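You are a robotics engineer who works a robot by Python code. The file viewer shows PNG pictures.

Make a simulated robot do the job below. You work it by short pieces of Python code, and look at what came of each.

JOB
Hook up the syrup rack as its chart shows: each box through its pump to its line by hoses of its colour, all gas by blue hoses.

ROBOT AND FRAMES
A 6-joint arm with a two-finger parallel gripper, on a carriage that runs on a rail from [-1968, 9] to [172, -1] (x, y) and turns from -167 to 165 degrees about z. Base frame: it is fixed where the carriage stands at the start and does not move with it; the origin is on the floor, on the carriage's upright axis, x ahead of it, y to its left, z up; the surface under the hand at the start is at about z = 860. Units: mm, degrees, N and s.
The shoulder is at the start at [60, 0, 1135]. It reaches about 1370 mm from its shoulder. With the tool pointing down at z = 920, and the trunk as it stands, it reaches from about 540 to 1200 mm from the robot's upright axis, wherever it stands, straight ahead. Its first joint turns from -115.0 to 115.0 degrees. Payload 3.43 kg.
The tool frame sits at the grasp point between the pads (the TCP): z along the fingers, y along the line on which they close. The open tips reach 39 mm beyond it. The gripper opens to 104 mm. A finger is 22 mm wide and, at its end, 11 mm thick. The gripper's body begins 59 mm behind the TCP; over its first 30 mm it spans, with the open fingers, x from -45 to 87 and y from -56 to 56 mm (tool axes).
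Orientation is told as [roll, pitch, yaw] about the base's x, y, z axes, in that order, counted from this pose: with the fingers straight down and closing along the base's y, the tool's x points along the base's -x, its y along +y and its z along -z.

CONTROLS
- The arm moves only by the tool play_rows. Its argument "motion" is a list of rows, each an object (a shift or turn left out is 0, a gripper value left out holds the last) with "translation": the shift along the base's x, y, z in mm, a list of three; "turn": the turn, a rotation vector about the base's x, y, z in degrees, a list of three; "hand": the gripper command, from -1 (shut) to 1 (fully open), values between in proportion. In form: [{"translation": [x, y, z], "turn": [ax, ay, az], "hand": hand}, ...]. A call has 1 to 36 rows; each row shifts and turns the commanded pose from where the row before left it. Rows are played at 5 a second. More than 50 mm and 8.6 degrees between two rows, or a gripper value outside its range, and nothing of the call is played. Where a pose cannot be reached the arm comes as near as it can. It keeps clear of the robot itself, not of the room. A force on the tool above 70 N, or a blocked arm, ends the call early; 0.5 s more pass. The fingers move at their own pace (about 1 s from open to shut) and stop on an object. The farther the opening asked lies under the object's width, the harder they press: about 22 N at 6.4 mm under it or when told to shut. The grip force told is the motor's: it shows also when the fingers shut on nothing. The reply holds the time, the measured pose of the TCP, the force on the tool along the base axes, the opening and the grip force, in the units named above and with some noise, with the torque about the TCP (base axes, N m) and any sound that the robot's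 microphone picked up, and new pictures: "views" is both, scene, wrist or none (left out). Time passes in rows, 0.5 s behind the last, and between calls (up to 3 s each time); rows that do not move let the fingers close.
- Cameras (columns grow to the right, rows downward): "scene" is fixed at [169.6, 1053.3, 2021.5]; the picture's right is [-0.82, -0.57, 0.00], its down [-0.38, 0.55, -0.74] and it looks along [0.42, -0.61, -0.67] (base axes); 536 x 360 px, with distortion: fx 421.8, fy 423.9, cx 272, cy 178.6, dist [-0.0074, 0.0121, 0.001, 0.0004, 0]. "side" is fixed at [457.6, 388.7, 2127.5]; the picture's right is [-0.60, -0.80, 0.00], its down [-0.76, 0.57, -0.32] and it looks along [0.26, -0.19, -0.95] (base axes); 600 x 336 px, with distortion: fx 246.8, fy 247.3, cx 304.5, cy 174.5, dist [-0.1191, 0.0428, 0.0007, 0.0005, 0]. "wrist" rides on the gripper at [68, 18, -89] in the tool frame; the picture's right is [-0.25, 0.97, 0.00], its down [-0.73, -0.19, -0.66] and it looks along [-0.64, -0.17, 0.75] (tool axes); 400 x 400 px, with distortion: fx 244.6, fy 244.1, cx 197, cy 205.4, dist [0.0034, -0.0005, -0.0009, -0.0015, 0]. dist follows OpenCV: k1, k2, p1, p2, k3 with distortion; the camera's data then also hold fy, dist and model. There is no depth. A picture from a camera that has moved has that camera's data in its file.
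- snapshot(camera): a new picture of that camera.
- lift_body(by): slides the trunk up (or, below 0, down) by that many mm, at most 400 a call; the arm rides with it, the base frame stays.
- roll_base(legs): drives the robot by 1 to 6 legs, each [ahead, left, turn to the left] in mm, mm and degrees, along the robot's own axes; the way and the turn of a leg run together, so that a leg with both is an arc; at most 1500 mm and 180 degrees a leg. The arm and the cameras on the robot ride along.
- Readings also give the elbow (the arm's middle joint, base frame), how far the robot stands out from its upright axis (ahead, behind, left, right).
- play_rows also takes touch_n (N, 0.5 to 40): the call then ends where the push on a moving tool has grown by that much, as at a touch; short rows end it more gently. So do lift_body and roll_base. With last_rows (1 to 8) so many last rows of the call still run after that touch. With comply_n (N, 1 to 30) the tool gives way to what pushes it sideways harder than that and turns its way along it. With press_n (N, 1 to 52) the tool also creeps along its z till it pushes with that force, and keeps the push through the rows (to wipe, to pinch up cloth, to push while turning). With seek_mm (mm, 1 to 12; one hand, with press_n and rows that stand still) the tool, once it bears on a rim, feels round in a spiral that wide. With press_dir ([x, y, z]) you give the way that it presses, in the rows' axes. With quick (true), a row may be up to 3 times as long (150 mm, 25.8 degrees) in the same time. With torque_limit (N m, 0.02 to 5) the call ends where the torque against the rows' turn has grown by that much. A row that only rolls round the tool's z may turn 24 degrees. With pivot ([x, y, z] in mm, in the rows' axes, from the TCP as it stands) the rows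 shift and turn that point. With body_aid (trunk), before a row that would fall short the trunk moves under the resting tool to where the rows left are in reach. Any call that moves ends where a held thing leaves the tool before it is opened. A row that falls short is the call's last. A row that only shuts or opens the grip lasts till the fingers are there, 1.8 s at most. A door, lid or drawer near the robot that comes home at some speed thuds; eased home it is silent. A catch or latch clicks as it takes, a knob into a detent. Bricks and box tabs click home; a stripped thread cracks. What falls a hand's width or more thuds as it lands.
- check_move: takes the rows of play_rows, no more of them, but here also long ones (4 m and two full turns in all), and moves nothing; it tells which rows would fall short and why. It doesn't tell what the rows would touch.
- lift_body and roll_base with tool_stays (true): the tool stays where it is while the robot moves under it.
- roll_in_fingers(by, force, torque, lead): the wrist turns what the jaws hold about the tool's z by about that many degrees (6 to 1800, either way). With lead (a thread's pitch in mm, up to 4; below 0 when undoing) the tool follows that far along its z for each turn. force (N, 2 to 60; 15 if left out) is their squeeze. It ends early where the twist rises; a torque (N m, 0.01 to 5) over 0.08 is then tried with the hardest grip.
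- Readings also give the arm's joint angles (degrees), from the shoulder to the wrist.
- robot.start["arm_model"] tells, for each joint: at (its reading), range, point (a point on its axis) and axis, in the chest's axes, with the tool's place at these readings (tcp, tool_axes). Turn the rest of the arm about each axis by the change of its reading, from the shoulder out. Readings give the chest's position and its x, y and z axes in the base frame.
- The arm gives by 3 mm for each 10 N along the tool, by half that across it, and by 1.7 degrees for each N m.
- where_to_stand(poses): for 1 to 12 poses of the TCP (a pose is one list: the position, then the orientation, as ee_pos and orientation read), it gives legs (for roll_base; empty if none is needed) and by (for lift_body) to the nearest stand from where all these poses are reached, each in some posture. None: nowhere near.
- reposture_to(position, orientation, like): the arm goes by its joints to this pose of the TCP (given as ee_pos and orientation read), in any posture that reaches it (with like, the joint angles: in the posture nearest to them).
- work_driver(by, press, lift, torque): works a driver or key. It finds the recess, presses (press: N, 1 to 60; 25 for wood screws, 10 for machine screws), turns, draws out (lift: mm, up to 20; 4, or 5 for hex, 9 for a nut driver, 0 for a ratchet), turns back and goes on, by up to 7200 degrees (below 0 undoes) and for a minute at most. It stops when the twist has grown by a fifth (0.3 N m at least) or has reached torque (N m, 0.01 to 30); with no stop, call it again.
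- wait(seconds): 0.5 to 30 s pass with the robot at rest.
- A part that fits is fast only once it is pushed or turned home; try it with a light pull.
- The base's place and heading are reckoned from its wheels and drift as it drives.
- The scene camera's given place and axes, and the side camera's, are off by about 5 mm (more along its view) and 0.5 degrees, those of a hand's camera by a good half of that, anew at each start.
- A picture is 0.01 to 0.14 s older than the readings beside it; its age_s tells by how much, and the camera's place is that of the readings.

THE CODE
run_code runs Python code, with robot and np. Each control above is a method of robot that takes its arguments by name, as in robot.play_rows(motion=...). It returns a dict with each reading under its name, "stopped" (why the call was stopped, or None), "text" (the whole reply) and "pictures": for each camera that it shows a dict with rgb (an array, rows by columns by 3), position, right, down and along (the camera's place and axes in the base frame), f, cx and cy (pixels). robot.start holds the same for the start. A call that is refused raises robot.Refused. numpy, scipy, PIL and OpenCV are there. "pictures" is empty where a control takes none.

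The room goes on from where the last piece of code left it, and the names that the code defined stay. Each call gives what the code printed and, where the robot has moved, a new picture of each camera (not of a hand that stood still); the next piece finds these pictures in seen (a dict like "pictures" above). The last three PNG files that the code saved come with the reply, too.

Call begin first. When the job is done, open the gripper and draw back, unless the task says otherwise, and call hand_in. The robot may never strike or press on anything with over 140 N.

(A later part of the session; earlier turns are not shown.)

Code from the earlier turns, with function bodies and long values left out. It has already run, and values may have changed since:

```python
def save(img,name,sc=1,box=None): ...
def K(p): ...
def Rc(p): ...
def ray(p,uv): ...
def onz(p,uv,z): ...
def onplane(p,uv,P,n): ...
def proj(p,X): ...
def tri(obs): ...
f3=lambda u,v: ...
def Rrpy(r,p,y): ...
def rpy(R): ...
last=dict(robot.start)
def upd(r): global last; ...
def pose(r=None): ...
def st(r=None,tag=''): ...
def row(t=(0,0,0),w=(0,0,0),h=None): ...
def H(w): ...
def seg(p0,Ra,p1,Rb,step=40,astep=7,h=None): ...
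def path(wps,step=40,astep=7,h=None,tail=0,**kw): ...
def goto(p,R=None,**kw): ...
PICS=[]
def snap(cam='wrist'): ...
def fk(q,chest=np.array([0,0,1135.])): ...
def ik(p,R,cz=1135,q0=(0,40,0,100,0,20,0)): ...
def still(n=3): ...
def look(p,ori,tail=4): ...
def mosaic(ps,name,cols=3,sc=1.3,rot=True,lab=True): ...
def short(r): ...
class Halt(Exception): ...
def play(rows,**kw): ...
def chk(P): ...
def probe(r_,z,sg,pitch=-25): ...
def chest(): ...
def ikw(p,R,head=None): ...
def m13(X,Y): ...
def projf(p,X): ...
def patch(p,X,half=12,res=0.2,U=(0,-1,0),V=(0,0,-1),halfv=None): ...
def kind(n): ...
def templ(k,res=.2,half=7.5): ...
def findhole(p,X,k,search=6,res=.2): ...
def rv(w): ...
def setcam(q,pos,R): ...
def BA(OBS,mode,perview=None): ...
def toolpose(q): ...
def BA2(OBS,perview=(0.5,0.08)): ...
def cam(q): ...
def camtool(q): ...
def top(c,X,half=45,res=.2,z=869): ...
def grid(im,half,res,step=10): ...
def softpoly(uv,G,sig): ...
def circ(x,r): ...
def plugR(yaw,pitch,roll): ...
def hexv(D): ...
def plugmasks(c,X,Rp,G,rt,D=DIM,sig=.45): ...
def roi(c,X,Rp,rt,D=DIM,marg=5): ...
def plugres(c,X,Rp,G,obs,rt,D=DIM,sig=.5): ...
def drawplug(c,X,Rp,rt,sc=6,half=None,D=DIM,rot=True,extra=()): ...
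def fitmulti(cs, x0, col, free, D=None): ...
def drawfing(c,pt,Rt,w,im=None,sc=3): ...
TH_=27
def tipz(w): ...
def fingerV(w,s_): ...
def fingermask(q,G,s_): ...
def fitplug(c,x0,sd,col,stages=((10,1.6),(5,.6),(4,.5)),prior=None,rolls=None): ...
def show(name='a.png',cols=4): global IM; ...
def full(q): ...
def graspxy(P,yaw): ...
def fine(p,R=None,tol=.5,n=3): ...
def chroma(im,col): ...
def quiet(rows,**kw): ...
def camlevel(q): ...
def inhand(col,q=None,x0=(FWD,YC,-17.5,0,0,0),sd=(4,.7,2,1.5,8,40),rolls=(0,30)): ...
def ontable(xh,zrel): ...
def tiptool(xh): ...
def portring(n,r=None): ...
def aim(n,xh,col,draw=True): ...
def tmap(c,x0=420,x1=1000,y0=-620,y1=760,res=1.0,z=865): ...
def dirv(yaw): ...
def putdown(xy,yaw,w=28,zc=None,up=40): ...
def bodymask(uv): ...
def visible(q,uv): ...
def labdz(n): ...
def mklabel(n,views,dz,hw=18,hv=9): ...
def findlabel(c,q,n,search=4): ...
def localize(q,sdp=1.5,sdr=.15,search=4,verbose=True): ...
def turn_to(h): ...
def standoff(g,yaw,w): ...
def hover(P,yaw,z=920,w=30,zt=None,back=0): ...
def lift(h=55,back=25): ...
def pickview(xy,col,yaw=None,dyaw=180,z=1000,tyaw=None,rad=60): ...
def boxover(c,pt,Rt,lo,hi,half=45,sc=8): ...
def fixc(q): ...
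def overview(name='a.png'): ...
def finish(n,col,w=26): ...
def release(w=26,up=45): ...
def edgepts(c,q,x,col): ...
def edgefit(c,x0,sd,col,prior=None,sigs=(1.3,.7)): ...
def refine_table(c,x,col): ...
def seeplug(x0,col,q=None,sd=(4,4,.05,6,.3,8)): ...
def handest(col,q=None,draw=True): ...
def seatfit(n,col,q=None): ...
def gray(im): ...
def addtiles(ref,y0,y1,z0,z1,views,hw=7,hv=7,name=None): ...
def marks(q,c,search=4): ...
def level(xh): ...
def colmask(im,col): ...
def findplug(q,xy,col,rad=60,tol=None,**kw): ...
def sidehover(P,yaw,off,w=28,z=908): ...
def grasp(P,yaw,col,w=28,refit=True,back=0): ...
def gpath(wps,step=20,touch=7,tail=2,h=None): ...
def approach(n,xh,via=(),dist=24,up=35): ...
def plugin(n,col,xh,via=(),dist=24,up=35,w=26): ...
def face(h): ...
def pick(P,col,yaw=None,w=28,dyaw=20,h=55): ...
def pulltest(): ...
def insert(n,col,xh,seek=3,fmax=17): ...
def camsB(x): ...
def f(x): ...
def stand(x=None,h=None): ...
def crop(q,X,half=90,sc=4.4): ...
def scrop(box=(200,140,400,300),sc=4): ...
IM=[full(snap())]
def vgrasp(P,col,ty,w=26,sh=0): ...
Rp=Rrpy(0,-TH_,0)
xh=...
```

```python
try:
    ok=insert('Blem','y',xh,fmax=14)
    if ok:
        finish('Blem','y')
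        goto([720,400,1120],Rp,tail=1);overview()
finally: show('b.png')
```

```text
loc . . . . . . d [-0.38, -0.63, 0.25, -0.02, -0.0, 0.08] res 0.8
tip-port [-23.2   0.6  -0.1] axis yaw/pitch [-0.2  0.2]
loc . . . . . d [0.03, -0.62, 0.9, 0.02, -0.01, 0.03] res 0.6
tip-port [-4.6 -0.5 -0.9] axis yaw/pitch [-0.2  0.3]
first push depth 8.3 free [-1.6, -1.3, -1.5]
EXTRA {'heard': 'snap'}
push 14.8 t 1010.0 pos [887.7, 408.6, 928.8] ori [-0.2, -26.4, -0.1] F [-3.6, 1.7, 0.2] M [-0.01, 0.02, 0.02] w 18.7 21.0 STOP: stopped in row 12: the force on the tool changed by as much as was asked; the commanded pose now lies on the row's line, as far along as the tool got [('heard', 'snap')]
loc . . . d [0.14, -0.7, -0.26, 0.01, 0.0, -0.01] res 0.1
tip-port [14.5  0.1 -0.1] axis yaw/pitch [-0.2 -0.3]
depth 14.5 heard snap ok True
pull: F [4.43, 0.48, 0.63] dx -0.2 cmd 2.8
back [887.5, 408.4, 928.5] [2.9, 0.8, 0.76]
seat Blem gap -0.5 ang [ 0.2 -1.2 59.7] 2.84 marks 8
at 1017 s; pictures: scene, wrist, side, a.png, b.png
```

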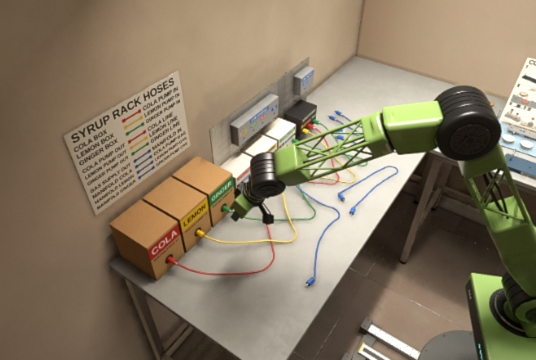

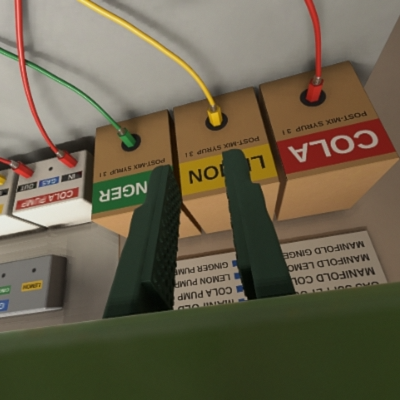

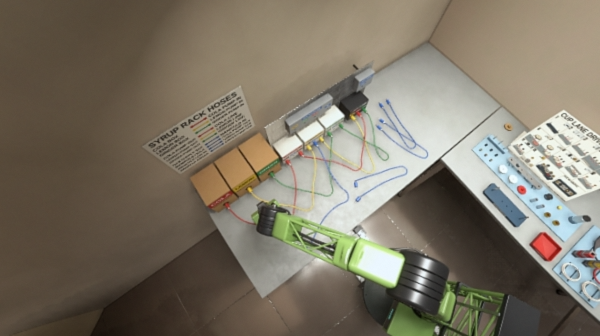

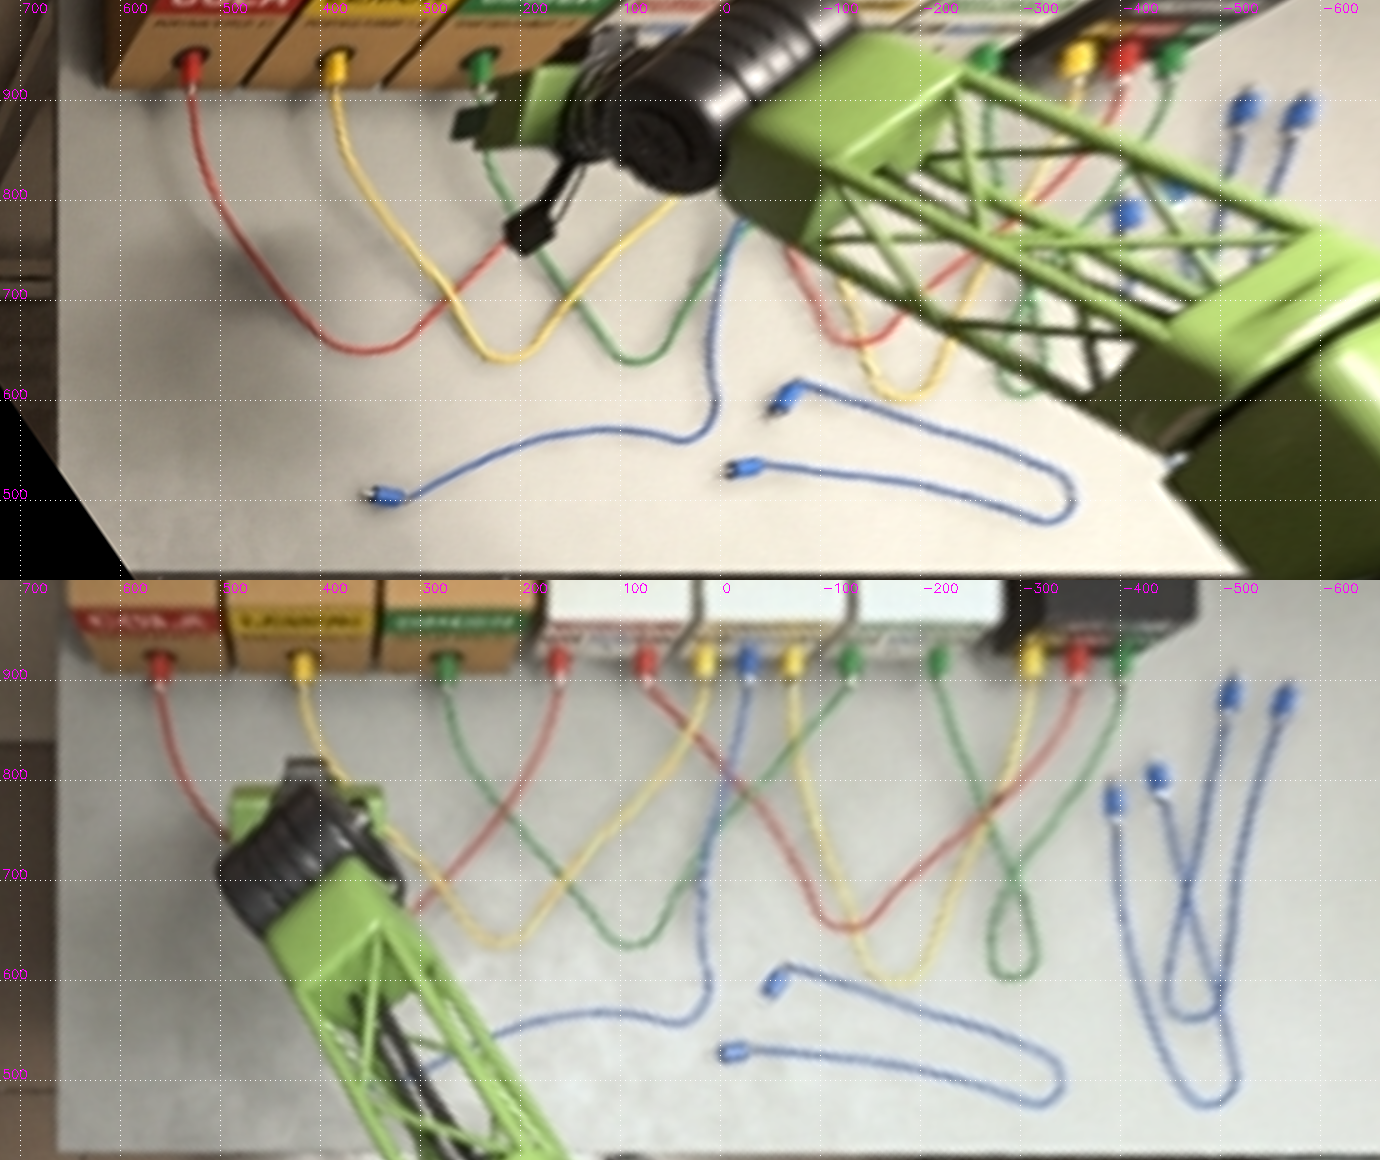

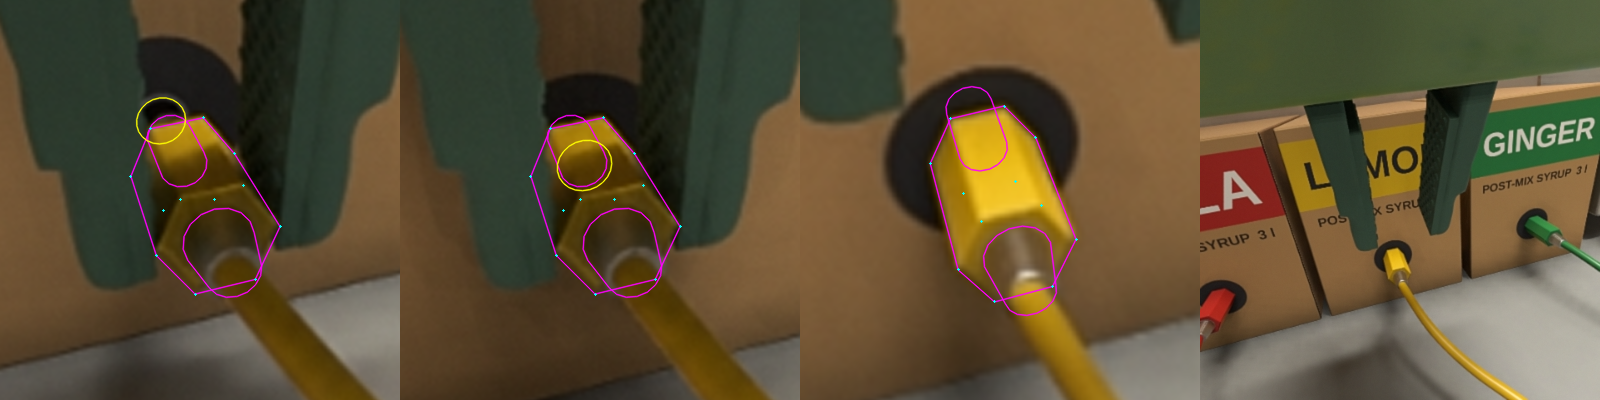

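```python
goto([720,380,1120],Rp,tail=0)
stand(None,-3)
for p_,y_ in(([609,-64,886],145),([620,-75,990],145),([680,-150,1040],100),([740,-200,1090],50),([820,-150,1150],10),([880,-54,1140],0),([942,-54,1093],0),([530,-26,886],95),([530,-40,990],95),([680,50,1100],45),([942,66,1093],0),([942,-369,1093],0),([500,335,886],80)):
    print(p_,y_,ikw(np.array(p_,float),Rrpy(0,-TH_,y_)))
```

```text
stand [-133.7, -0.8, -3.7] [797.5, -57.4, 1121.2]  {}
[609, -64, 886] 145 (array([   5.2,   38.9,    0. ,  106.2,   13.4,   60.2, -163. ]), np.float64(0.0))
[620, -75, 990] 145 (array([   5.9,   33.7,    0. ,  100.5,   12. ,   70.9, -160.8]), np.float64(0.0))
[680, -150, 1040] 100 (array([  14. ,   32.9,    0. ,   94.5,   25.8,   68. , -130.5]), np.float64(0.0))
[740, -200, 1090] 50 (array([ 16.4,  30.2,   0. ,  92.8,  32.8,  51.9, -89.3]), np.float64(0.0))
[820, -150, 1150] 10 (array([  8.1,  29.4,   0. ,  86.2,  15.1,  40. , -31.1]), np.float64(0.0))
[880, -54, 1140] 0 (array([-0.1, 33.2,  0. , 80.2,  2.4, 39.6, -4.9]), np.float64(0.0))
[942, -54, 1093] 0 (array([-0.3, 39.8,  0. , 73.1,  2.2, 40.2, -4.5]), np.float64(0.0))
[530, -26, 886] 95 (array([   7.6,   31.7,    0. ,  125.4,   43.4,   39.5, -144. ]), np.float64(0.0))
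[530, -40, 990] 95 (array([   8.8,   24.1,    0. ,  120.8,   34.9,   49.3, -133.7]), np.float64(0.0))
[680, 50, 1100] 45 (array([ -2.2,  21.7,   0. , 107.3,  33.5,  36.5, -71. ]), np.float64(0.0))
[942, 66, 1093] 0 (array([-7.8, 39.9,  0. , 72.8, -3. , 40.3,  6.2]), np.float64(0.0))
[942, -369, 1093] 0 (array([ 18.2,  46.5,   0. ,  58.9,  12.7,  50. , -27.8]), np.float64(0.0))
[500, 335, 886] 80 (array([ -27. ,   31. ,    0. ,  127.5,   76. ,   23. , -128.2]), np.float64(0.0))
at 1019 s; pictures: scene, wrist, side
```

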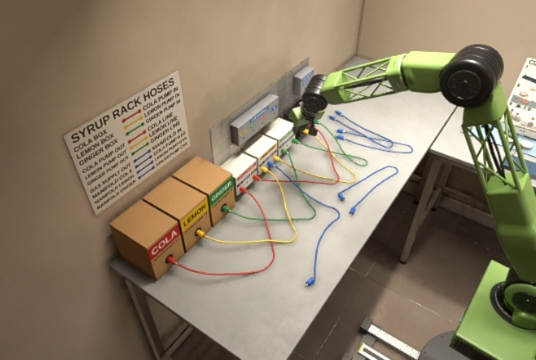

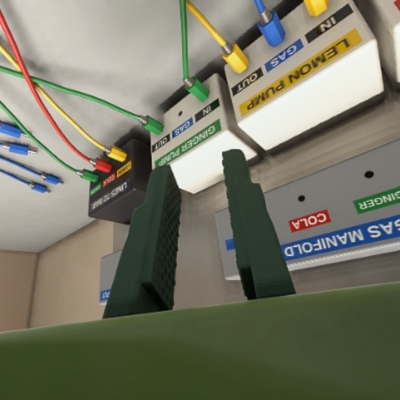

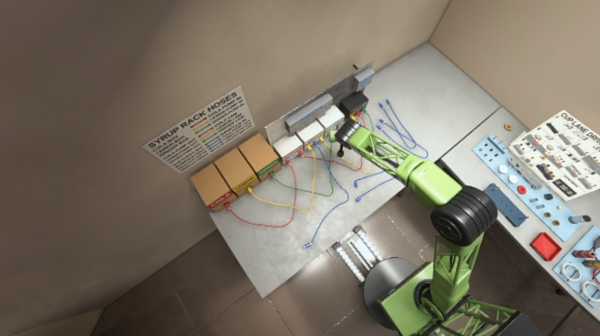

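```python
try:
    path([([720,-100,1080],Rrpy(0,-TH_,45)),([640,-120,1020],Rrpy(0,-TH_,100))],tail=0)
    P,e=pickview((600,-58),'b',yaw=145,dyaw=30,rad=30,tyaw=125,z=985);print(P,e);PF=P
    PN,e=findplug(PICS[-1],np.array([530,-15.]),'b',yaw=95,dyaw=30,rad=30)
    IM.append(full(PICS[-1]));print(last['joints'] if 'joints' in last else [k for k in last if 'joint' in k])
finally: show('b.png')
```

```text
plug [598.3 -61.1 868.  145.6   0.2  -0.4] err 0.202
  refined [598.3 -61.2 868.  146.9   0.1   0.2] 2.95
[598.3 -61.2 146.9] 0.20195650966338788
plug [530.2 -19.8 868.   97.   -0.9  -2.2] err 0.074
  refined [531.8 -20.5 868.   99.8   0.1  -7.3] 2.8
['joint angles', "joints allow a turn about the tool's z of"]
at 1025 s; pictures: scene, wrist, side, b.png
```

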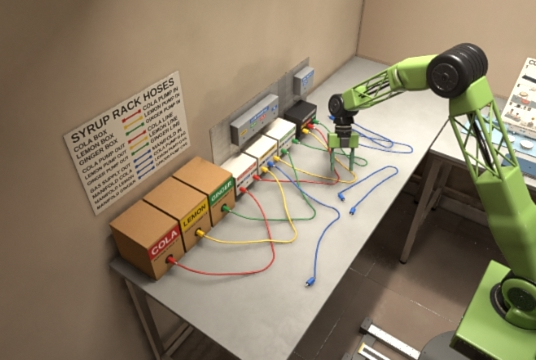

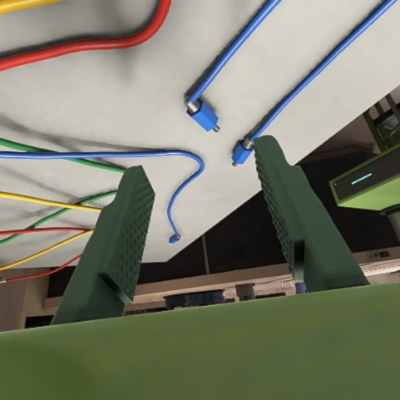

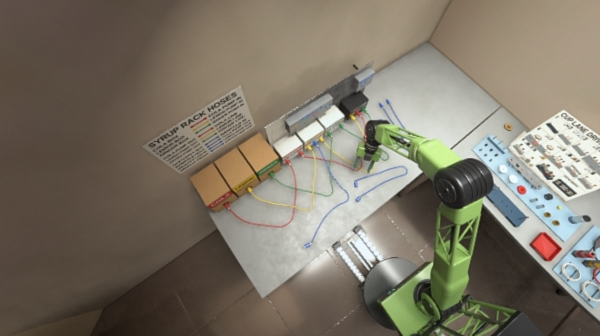

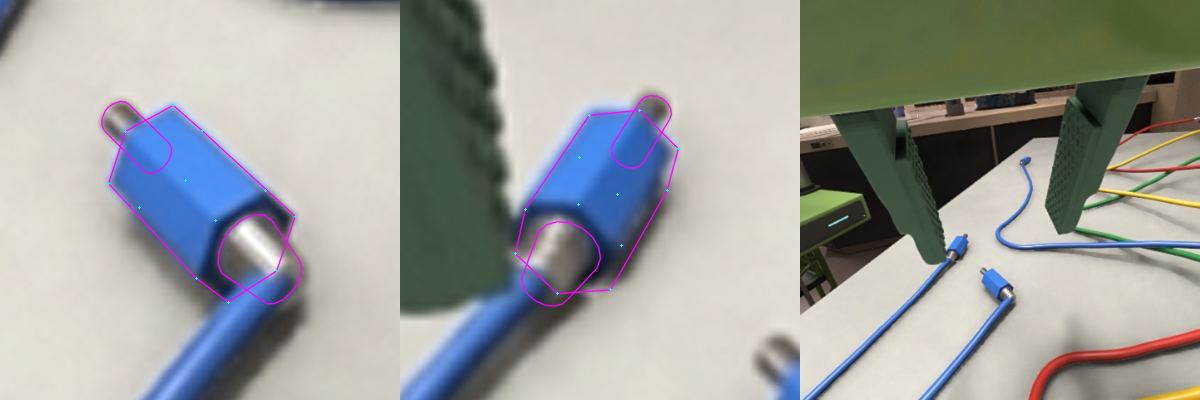

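```python
try:
    xh=pick(PF,'b',h=95)
    gpath([([690,-150,1040],Rrpy(0,-TH_,100)),([760,-190,1090],Rrpy(0,-TH_,50)),([830,-140,1140],Rrpy(0,-TH_,10)),([865,-60,1135],Rp)],touch=5);st()
    IM.append(scrop((230,100,430,280)));IM.append(full(snap()))
    p,R,c,k=localize(PICS[-1])
finally: show('b.png')
```

```text
plug [597.6 -61.2 868.  146.6   0.6   1.7] err 0.174
  refined [597.6 -61.3 868.  146.9   0.1   0.9] 2.53
plug [597.  -61.  868.  147.1   0.    1.3] err 0.184 edge 2.58
corr [0.4 0.8]
down 887.6 touch
grip t 1033.4 pos [606.8, -65.7, 886.1] ori [0.2, -26.8, 147.1] F [0.0, 0.1, 1.2] M [0.0, 0.04, 0.02] w 18.7 21.0   []
hand est [ 11.5   0.6 -19.2   0.   -1.    1.6] score 2.45 w 18.7
 t 1051.3 pos [867.8, -62.4, 1134.7] ori [0.1, -27.1, 0.1] F [-0.9, -0.1, -0.2] M [0.01, 0.01, -0.01] w 18.7 20.2   []
loc gGAS mLem mGin . . . . . . . . . . d [-0.39, 0.43, -0.44, -0.06, 0.05, -0.05] res 0.7
at 1051 s; pictures: scene, wrist, side, b.png
```

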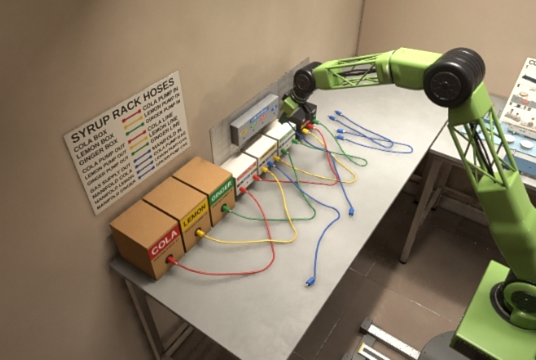

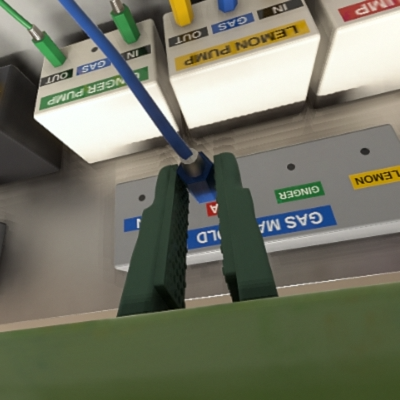

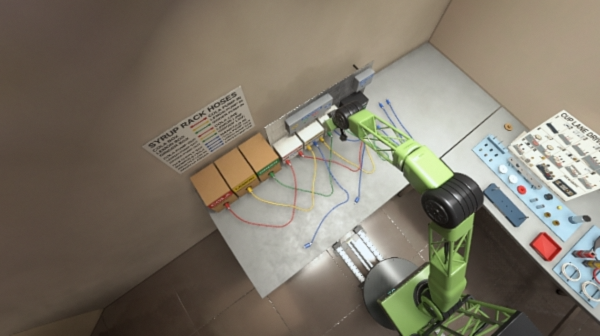

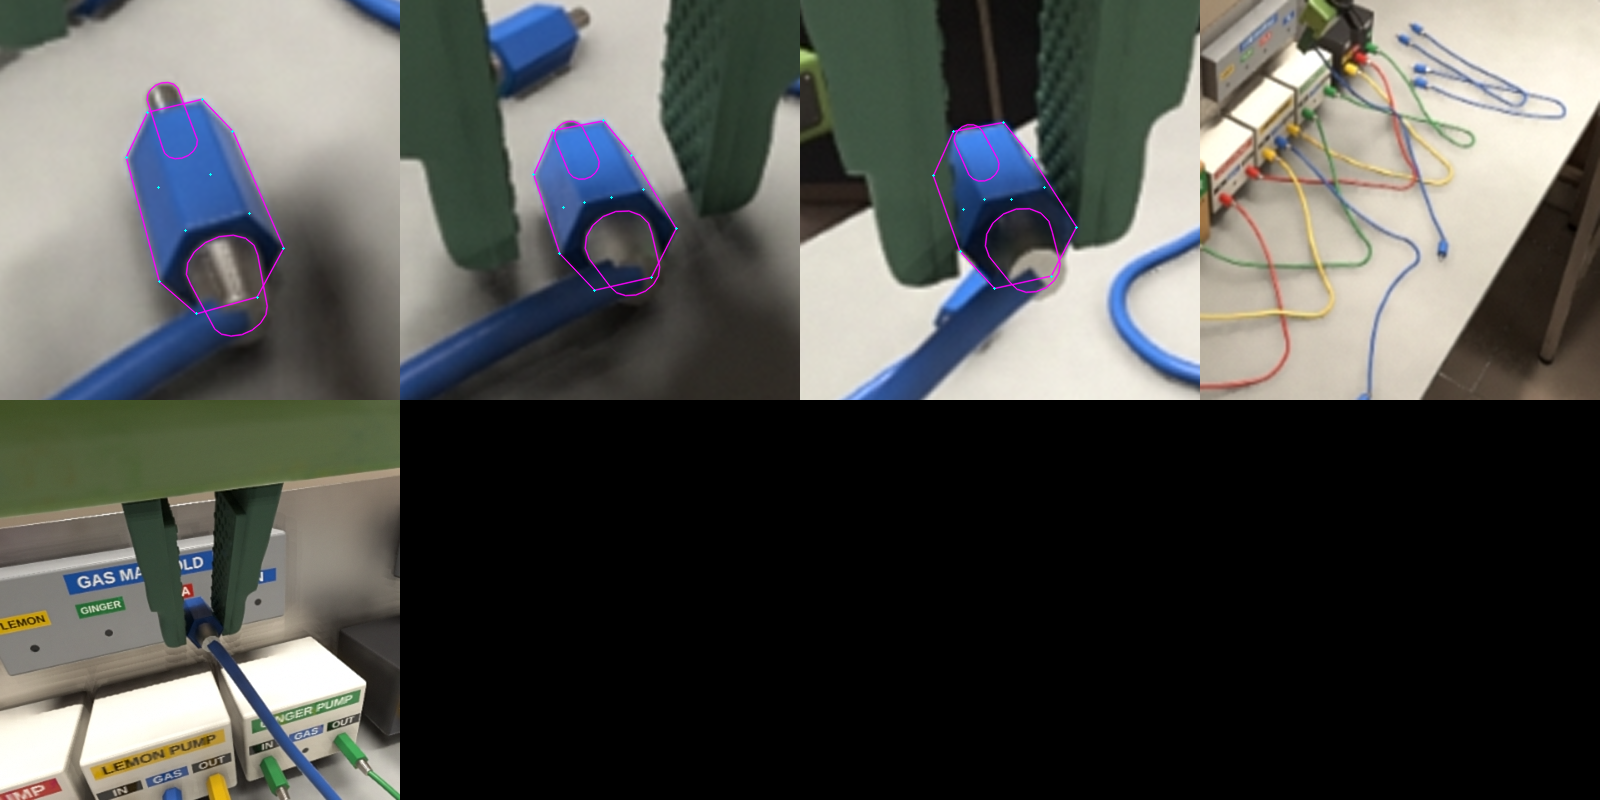

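```python
try:
    approach('mCol',xh,up=20)
    xh=handest('b');level(xh);e,k=aim('mCol',xh,'b');print(e,k);IM.append(full(PICS[-1]))
finally: show('b.png')
```

```text
pre t 1055.0 pos [900.9, -54.7, 1093.3] ori [-0.2, -25.8, -0.4] F [-0.1, 0.1, -0.1] M [0.04, -0.01, 0.03] w 18.7 20.9   []
hand est [ 10.2   0.7 -18.9   0.    0.2   1.9] score 1.9 w 18.7
loc gGAS mGin mIN . . . . . . . . . . . . . . . . . . . . d [-0.53, 0.97, -0.07, 0.05, -0.03, 0.01] res 0.6
tip-port [-25.8   0.7  -1. ] axis yaw/pitch [0.1 0.2]
[-25.8   0.7  -1. ] 23
at 1056 s; pictures: scene, wrist, side, b.png
```

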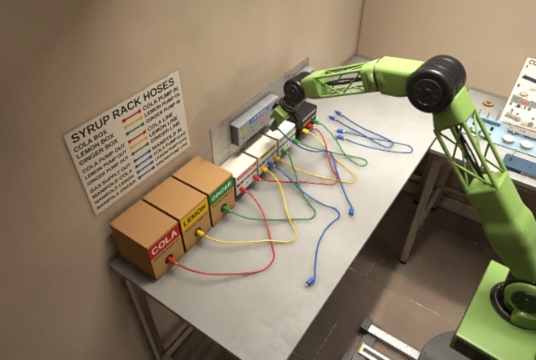

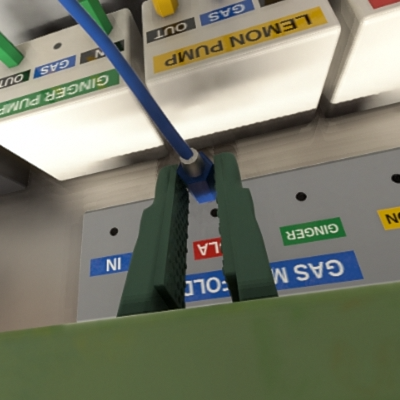

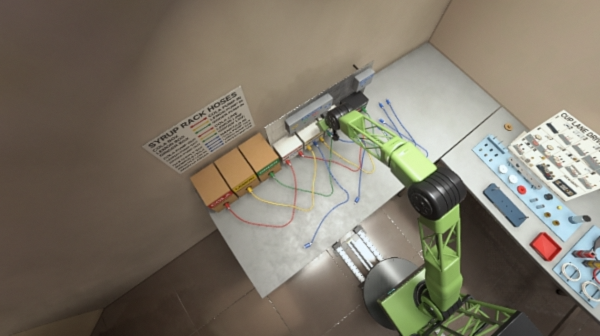

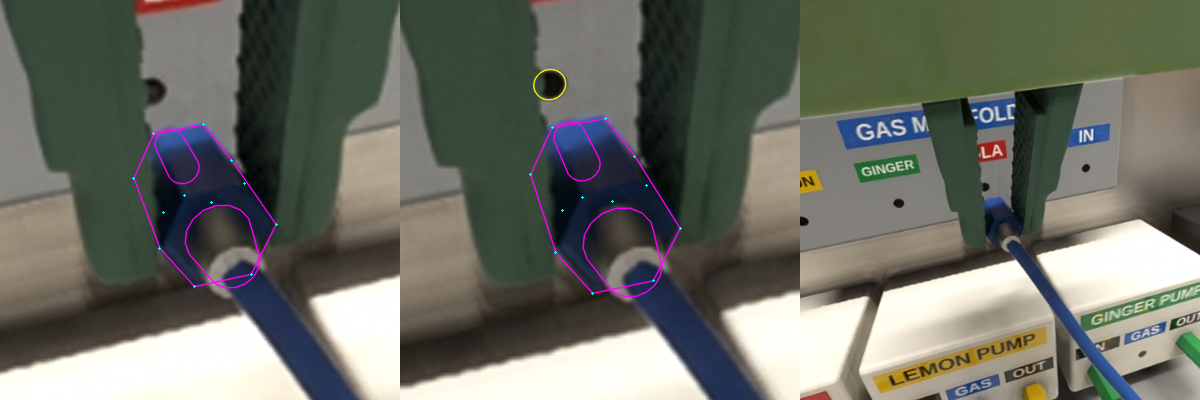

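```python
try:
    ok=insert('mCol','b',xh)
    if ok: finish('mCol','b')
finally: show('b.png')
```

```text
loc gGAS mGin mIN . . . . . . . . . . . . . . . . . . . . d [-0.51, 0.97, -0.06, 0.05, -0.02, 0.02] res 0.6
tip-port [-25.8   0.7  -1. ] axis yaw/pitch [0.1 0.2]
loc gGAS mGin mIN . . . . . . . . . . . . d [-0.54, -0.84, 0.67, 0.06, 0.04, 0.0] res 0.8
tip-port [-5.1  0.3  0.3] axis yaw/pitch [0.2 0.2]
first push depth 7.4 free [-3.4, -0.4, -3.1]
EXTRA {'heard': 'snap'}
push 14.6 t 1063.2 pos [942.5, -53.8, 1093.3] ori [0.1, -26.7, 0.0] F [-3.7, -1.3, -0.2] M [-0.01, 0.06, -0.06] w 18.7 20.8 STOP: stopped in row 13: the force on the tool changed by as much as was asked; the commanded pose now lies on the row's line, as far along as the tool got [('heard', 'snap')]
loc mGin mIN . . . . . . . d [-0.26, -0.48, -1.0, 0.07, -0.03, 0.03] res 1.1
tip-port [14.3  0.1 -0.7] axis yaw/pitch [ 0.  -0.4]
depth 14.3 heard snap ok True
pull: F [6.16, 0.26, -1.6] dx -0.3 cmd 3.2
back [942.2, -53.8, 1093.0] [2.27, 0.52, -1.44]
seat mCol gap 0.3 ang [-0.  -0.6  1.9] 2.27 marks 14
at 1069 s; pictures: scene, wrist, side, b.png
```

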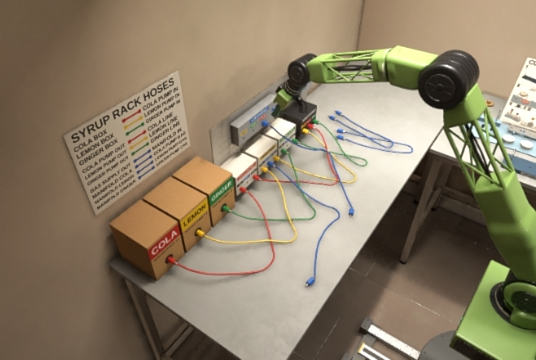

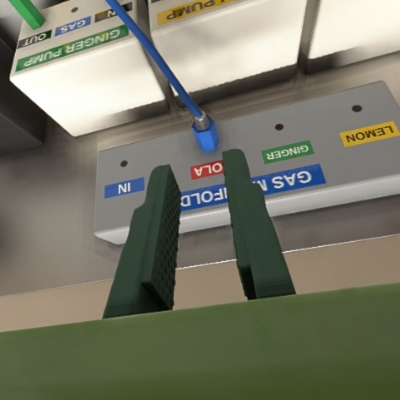

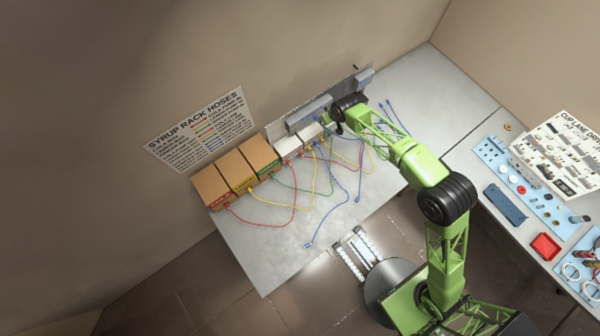

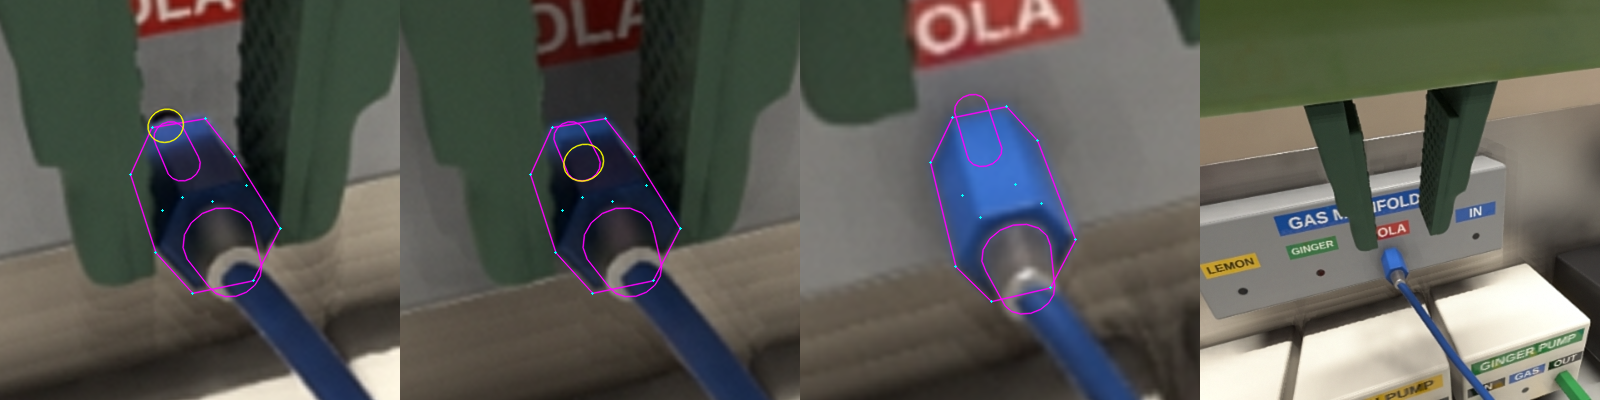

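```python
try:
    path([([820,-50,1170],Rp),([700,-40,1120],Rrpy(0,-TH_,50)),([600,-60,1040],Rrpy(0,-TH_,100))],tail=0)
    P,e=pickview((530,-15),'b',yaw=115,dyaw=40,rad=35,tyaw=115,z=990);print(P,e);PN=P
    IM.append(full(PICS[-1]));print(ikw(np.array([P[0],P[1],886]),Rrpy(0,-TH_,P[2])))
finally: show('b.png')
```

```text
plug [532.3 -12.2 868.  110.6  -1.6   2.4] err 0.109
  refined [532.1 -12.3 868.  109.3   0.1   0.1] 2.85
[532.1 -12.3 109.3] 0.10928958815726028
(array([   5.5,   32.7,    0. ,  122.7,   35.2,   43.9, -148. ]), np.float64(0.0))
at 1074 s; pictures: scene, wrist, side, b.png
```

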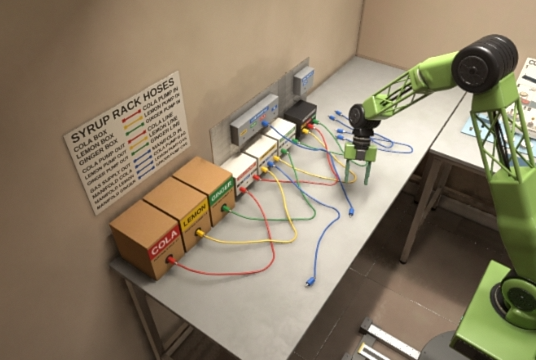

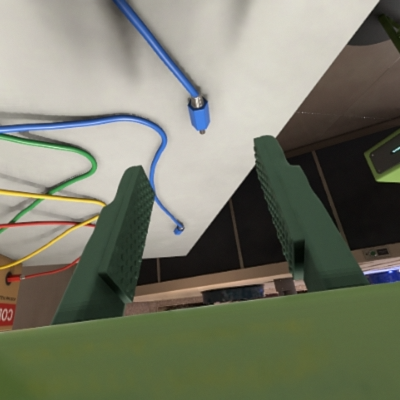

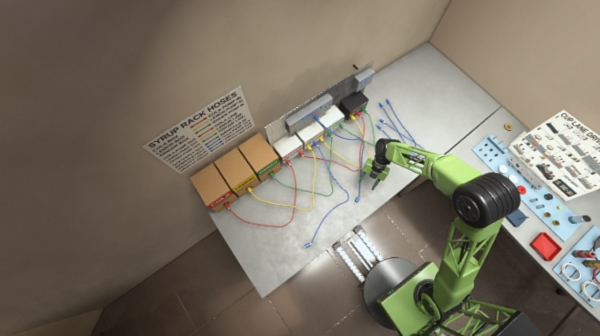

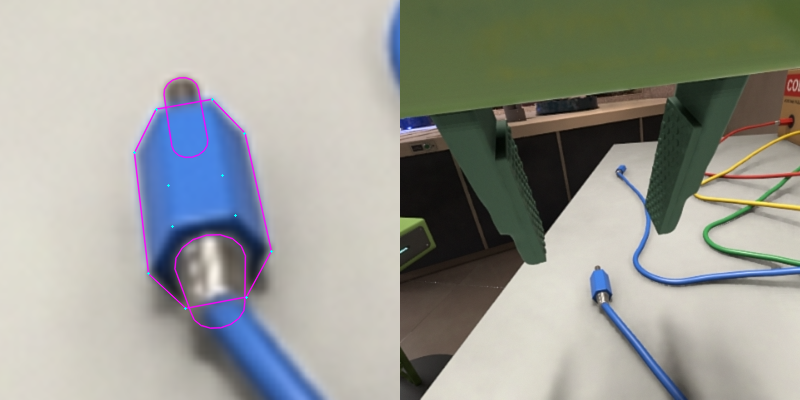

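```python
try:
    xh=pick(PN,'b',h=95)
    gpath([([560,120,1030],Rrpy(0,-TH_,95))],touch=5)
    stand(None,7);st()
    gpath([([660,350,1070],Rrpy(0,-TH_,75))],touch=5);IM.append(scrop((200,100,400,280)))
    gpath([([780,300,1040],Rrpy(0,-TH_,40)),([825,135,1010],Rp)],touch=5);st()
    IM.append(scrop((200,100,400,280)));IM.append(full(snap()))
finally: show('b.png')
```

```text
plug [531.1 -12.3 868.  109.5  -0.1   1.1] err 0.104
  refined [531.  -12.4 868.  109.    0.1   0.8] 2.57
plug [530.9 -12.3 867.9 109.3   0.1  -0.8] err 0.125 edge 2.52
corr [ 1.9 -1.6]
down 888.4 touch
grip t 1081.9 pos [534.4, -22.8, 886.6] ori [0.3, -27.3, 109.1] F [0.0, -0.3, 3.0] M [-0.02, 0.02, 0.0] w 18.1 19.8   []
hand est [ 12.    0.6 -19.8   0.   -0.5   0.2] score 2.49 w 18.1
stand [-133.1, 2.7, 7.5] [524.8, 248.8, 1031.2]  {}
 t 1092.2 pos [524.8, 248.8, 1031.2] ori [-0.2, -26.8, 106.0] F [0.1, 0.3, -0.4] M [-0.04, -0.02, -0.01] w 18.1 20.0   []
 t 1112.8 pos [824.1, 135.7, 1009.1] ori [0.1, -27.4, 0.1] F [0.1, -0.2, 0.0] M [0.01, -0.01, 0.03] w 18.1 20.8   []
at 1113 s; pictures: scene, wrist, side, b.png
```

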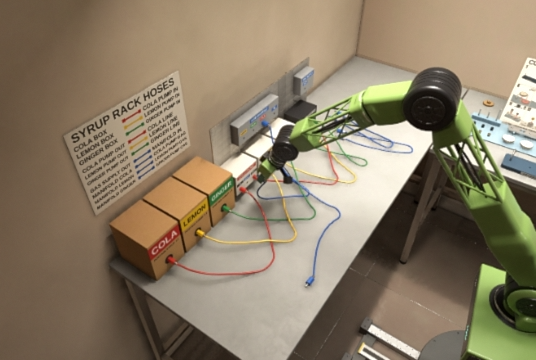

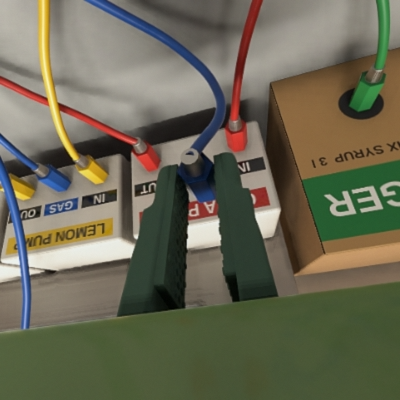

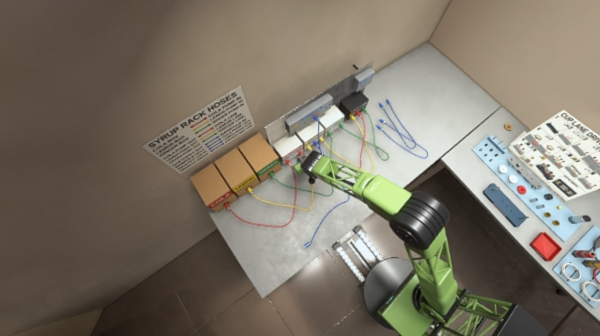

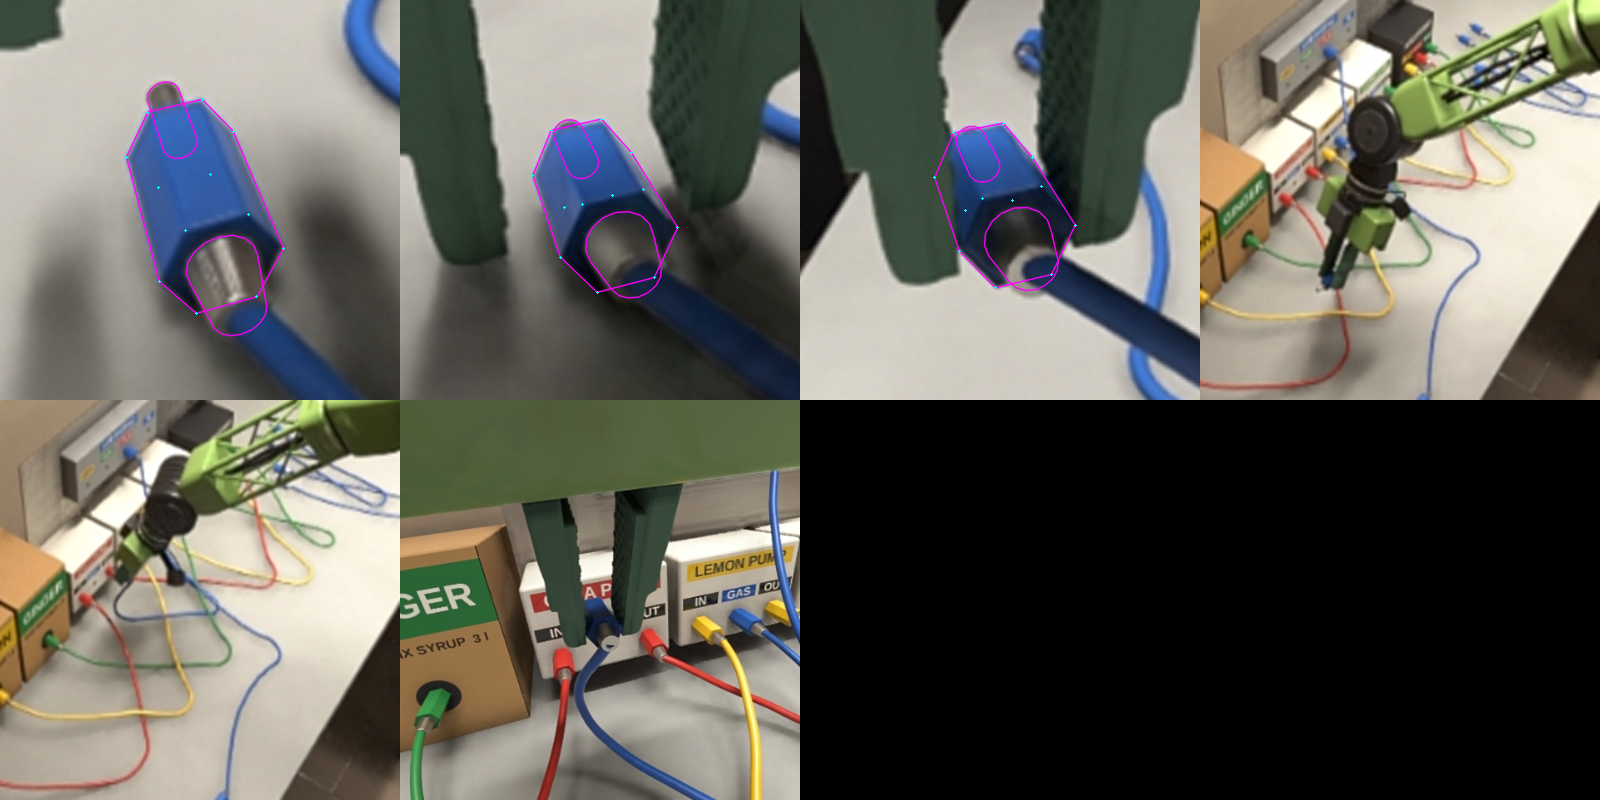

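```python
try:
    gpath([([720,280,1020],Rrpy(0,-TH_,35)),([730,290,965],Rrpy(0,-TH_,40))],touch=5);IM.append(scrop((200,100,400,280)));IM.append(full(snap()))
    gpath([([810,220,965],Rrpy(0,-TH_,20)),([840,130,968],Rp)],touch=5);st()
    IM.append(scrop((200,100,400,280)));IM.append(full(snap()))
finally: show('b.png')
```

```text
t 1131.3 pos [838.7, 130.7, 968.4] ori [0.5, -27.2, -0.1] F [0.2, 0.1, -0.6] M [-0.01, 0.0, -0.03] w 18.1 20.1   []
at 1131 s; pictures: scene, wrist, side, b.png
```

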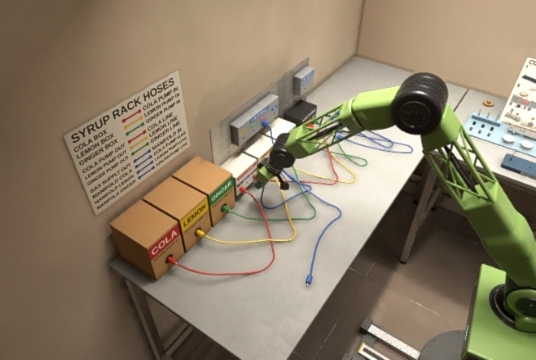

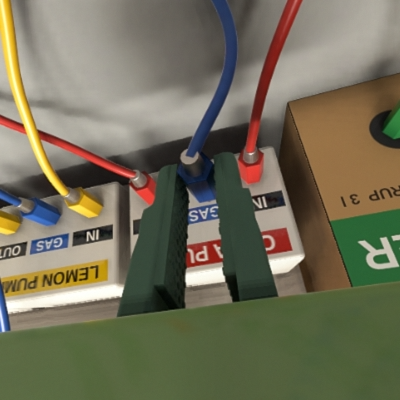

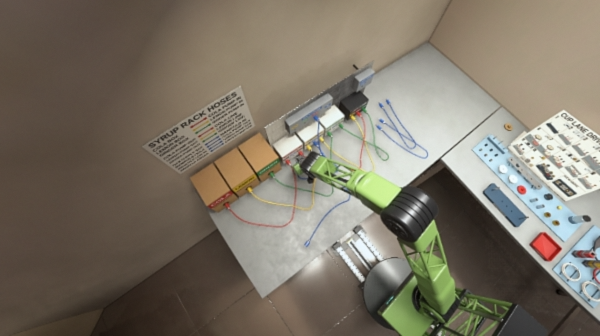

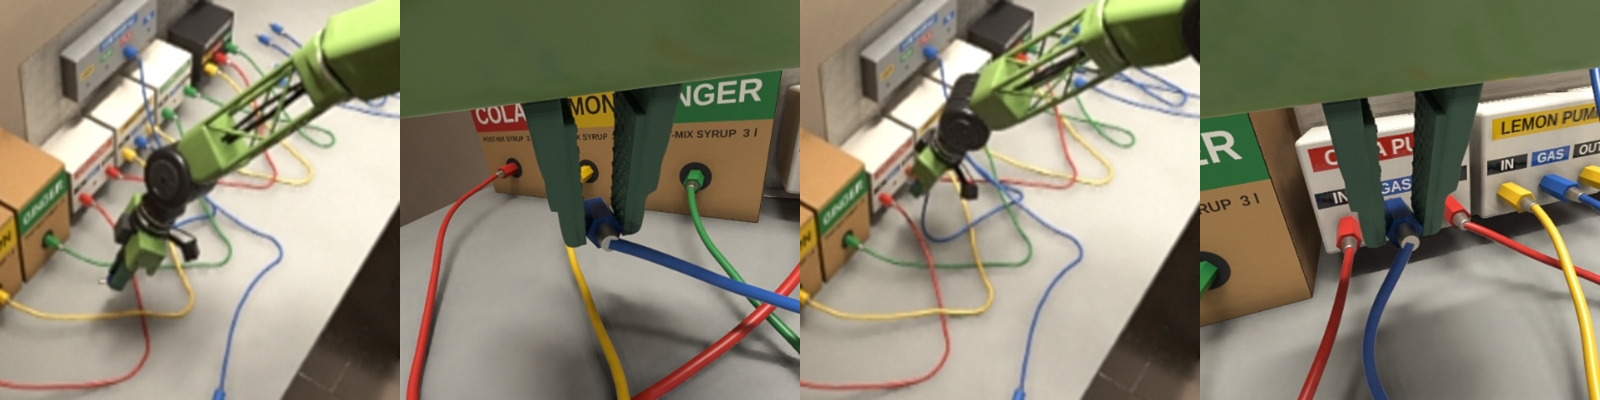

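```python
try:
    ok,xh=plugin('cGAS','b',xh,up=20,w=24.5)
finally: show('b.png')
```

```text
pre t 1134.0 pos [852.5, 121.6, 939.5] ori [-0.1, -26.5, -0.4] F [0.0, -0.4, 0.1] M [0.0, 0.02, 0.0] w 18.1 19.8   []
hand est [ 10.4   0.7 -19.2   0.    0.4   1.6] score 2.08 w 18.1
loc . . . . . d [-0.21, -0.57, -0.87, 0.0, 0.01, 0.0] res 0.2
tip-port [-25.8   0.1  -0.6] axis yaw/pitch [-0.4  0.1]
loc . . . . d [-1.83, -0.32, 0.32, 0.03, -0.0, -0.03] res 0.3
tip-port [-5.1  0.   0.4] axis yaw/pitch [-0.4  0.1]
first push depth 5.5 free [-3.8, -1.2, -1.9]
EXTRA {'heard': 'snap'}
push 11.4 t 1142.3 pos [891.7, 121.0, 937.7] ori [0.0, -26.7, -0.5] F [-2.9, -1.2, -1.7] M [-0.05, 0.07, -0.03] w 18.1 20.4 STOP: stopped in row 13: the force on the tool changed by as much as was asked; the commanded pose now lies on the row's line, as far along as the tool got [('heard', 'snap')]
loc . . . d [0.03, -0.19, 0.1, -0.01, -0.0, -0.01] res 0.2
tip-port [13.6  0.  -0.2] axis yaw/pitch [-0.5 -0.6]
depth 13.6 heard snap ok True
pull: F [4.19, -0.64, -0.11] dx -0.3 cmd 2.7
back [891.4, 120.9, 937.2] [2.3, -1.92, -0.23]
seat cGAS gap 0.1 ang [ 0.1 -0.7  0.4] 2.45 marks 10
at 1148 s; pictures: scene, wrist, side, b.png
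```

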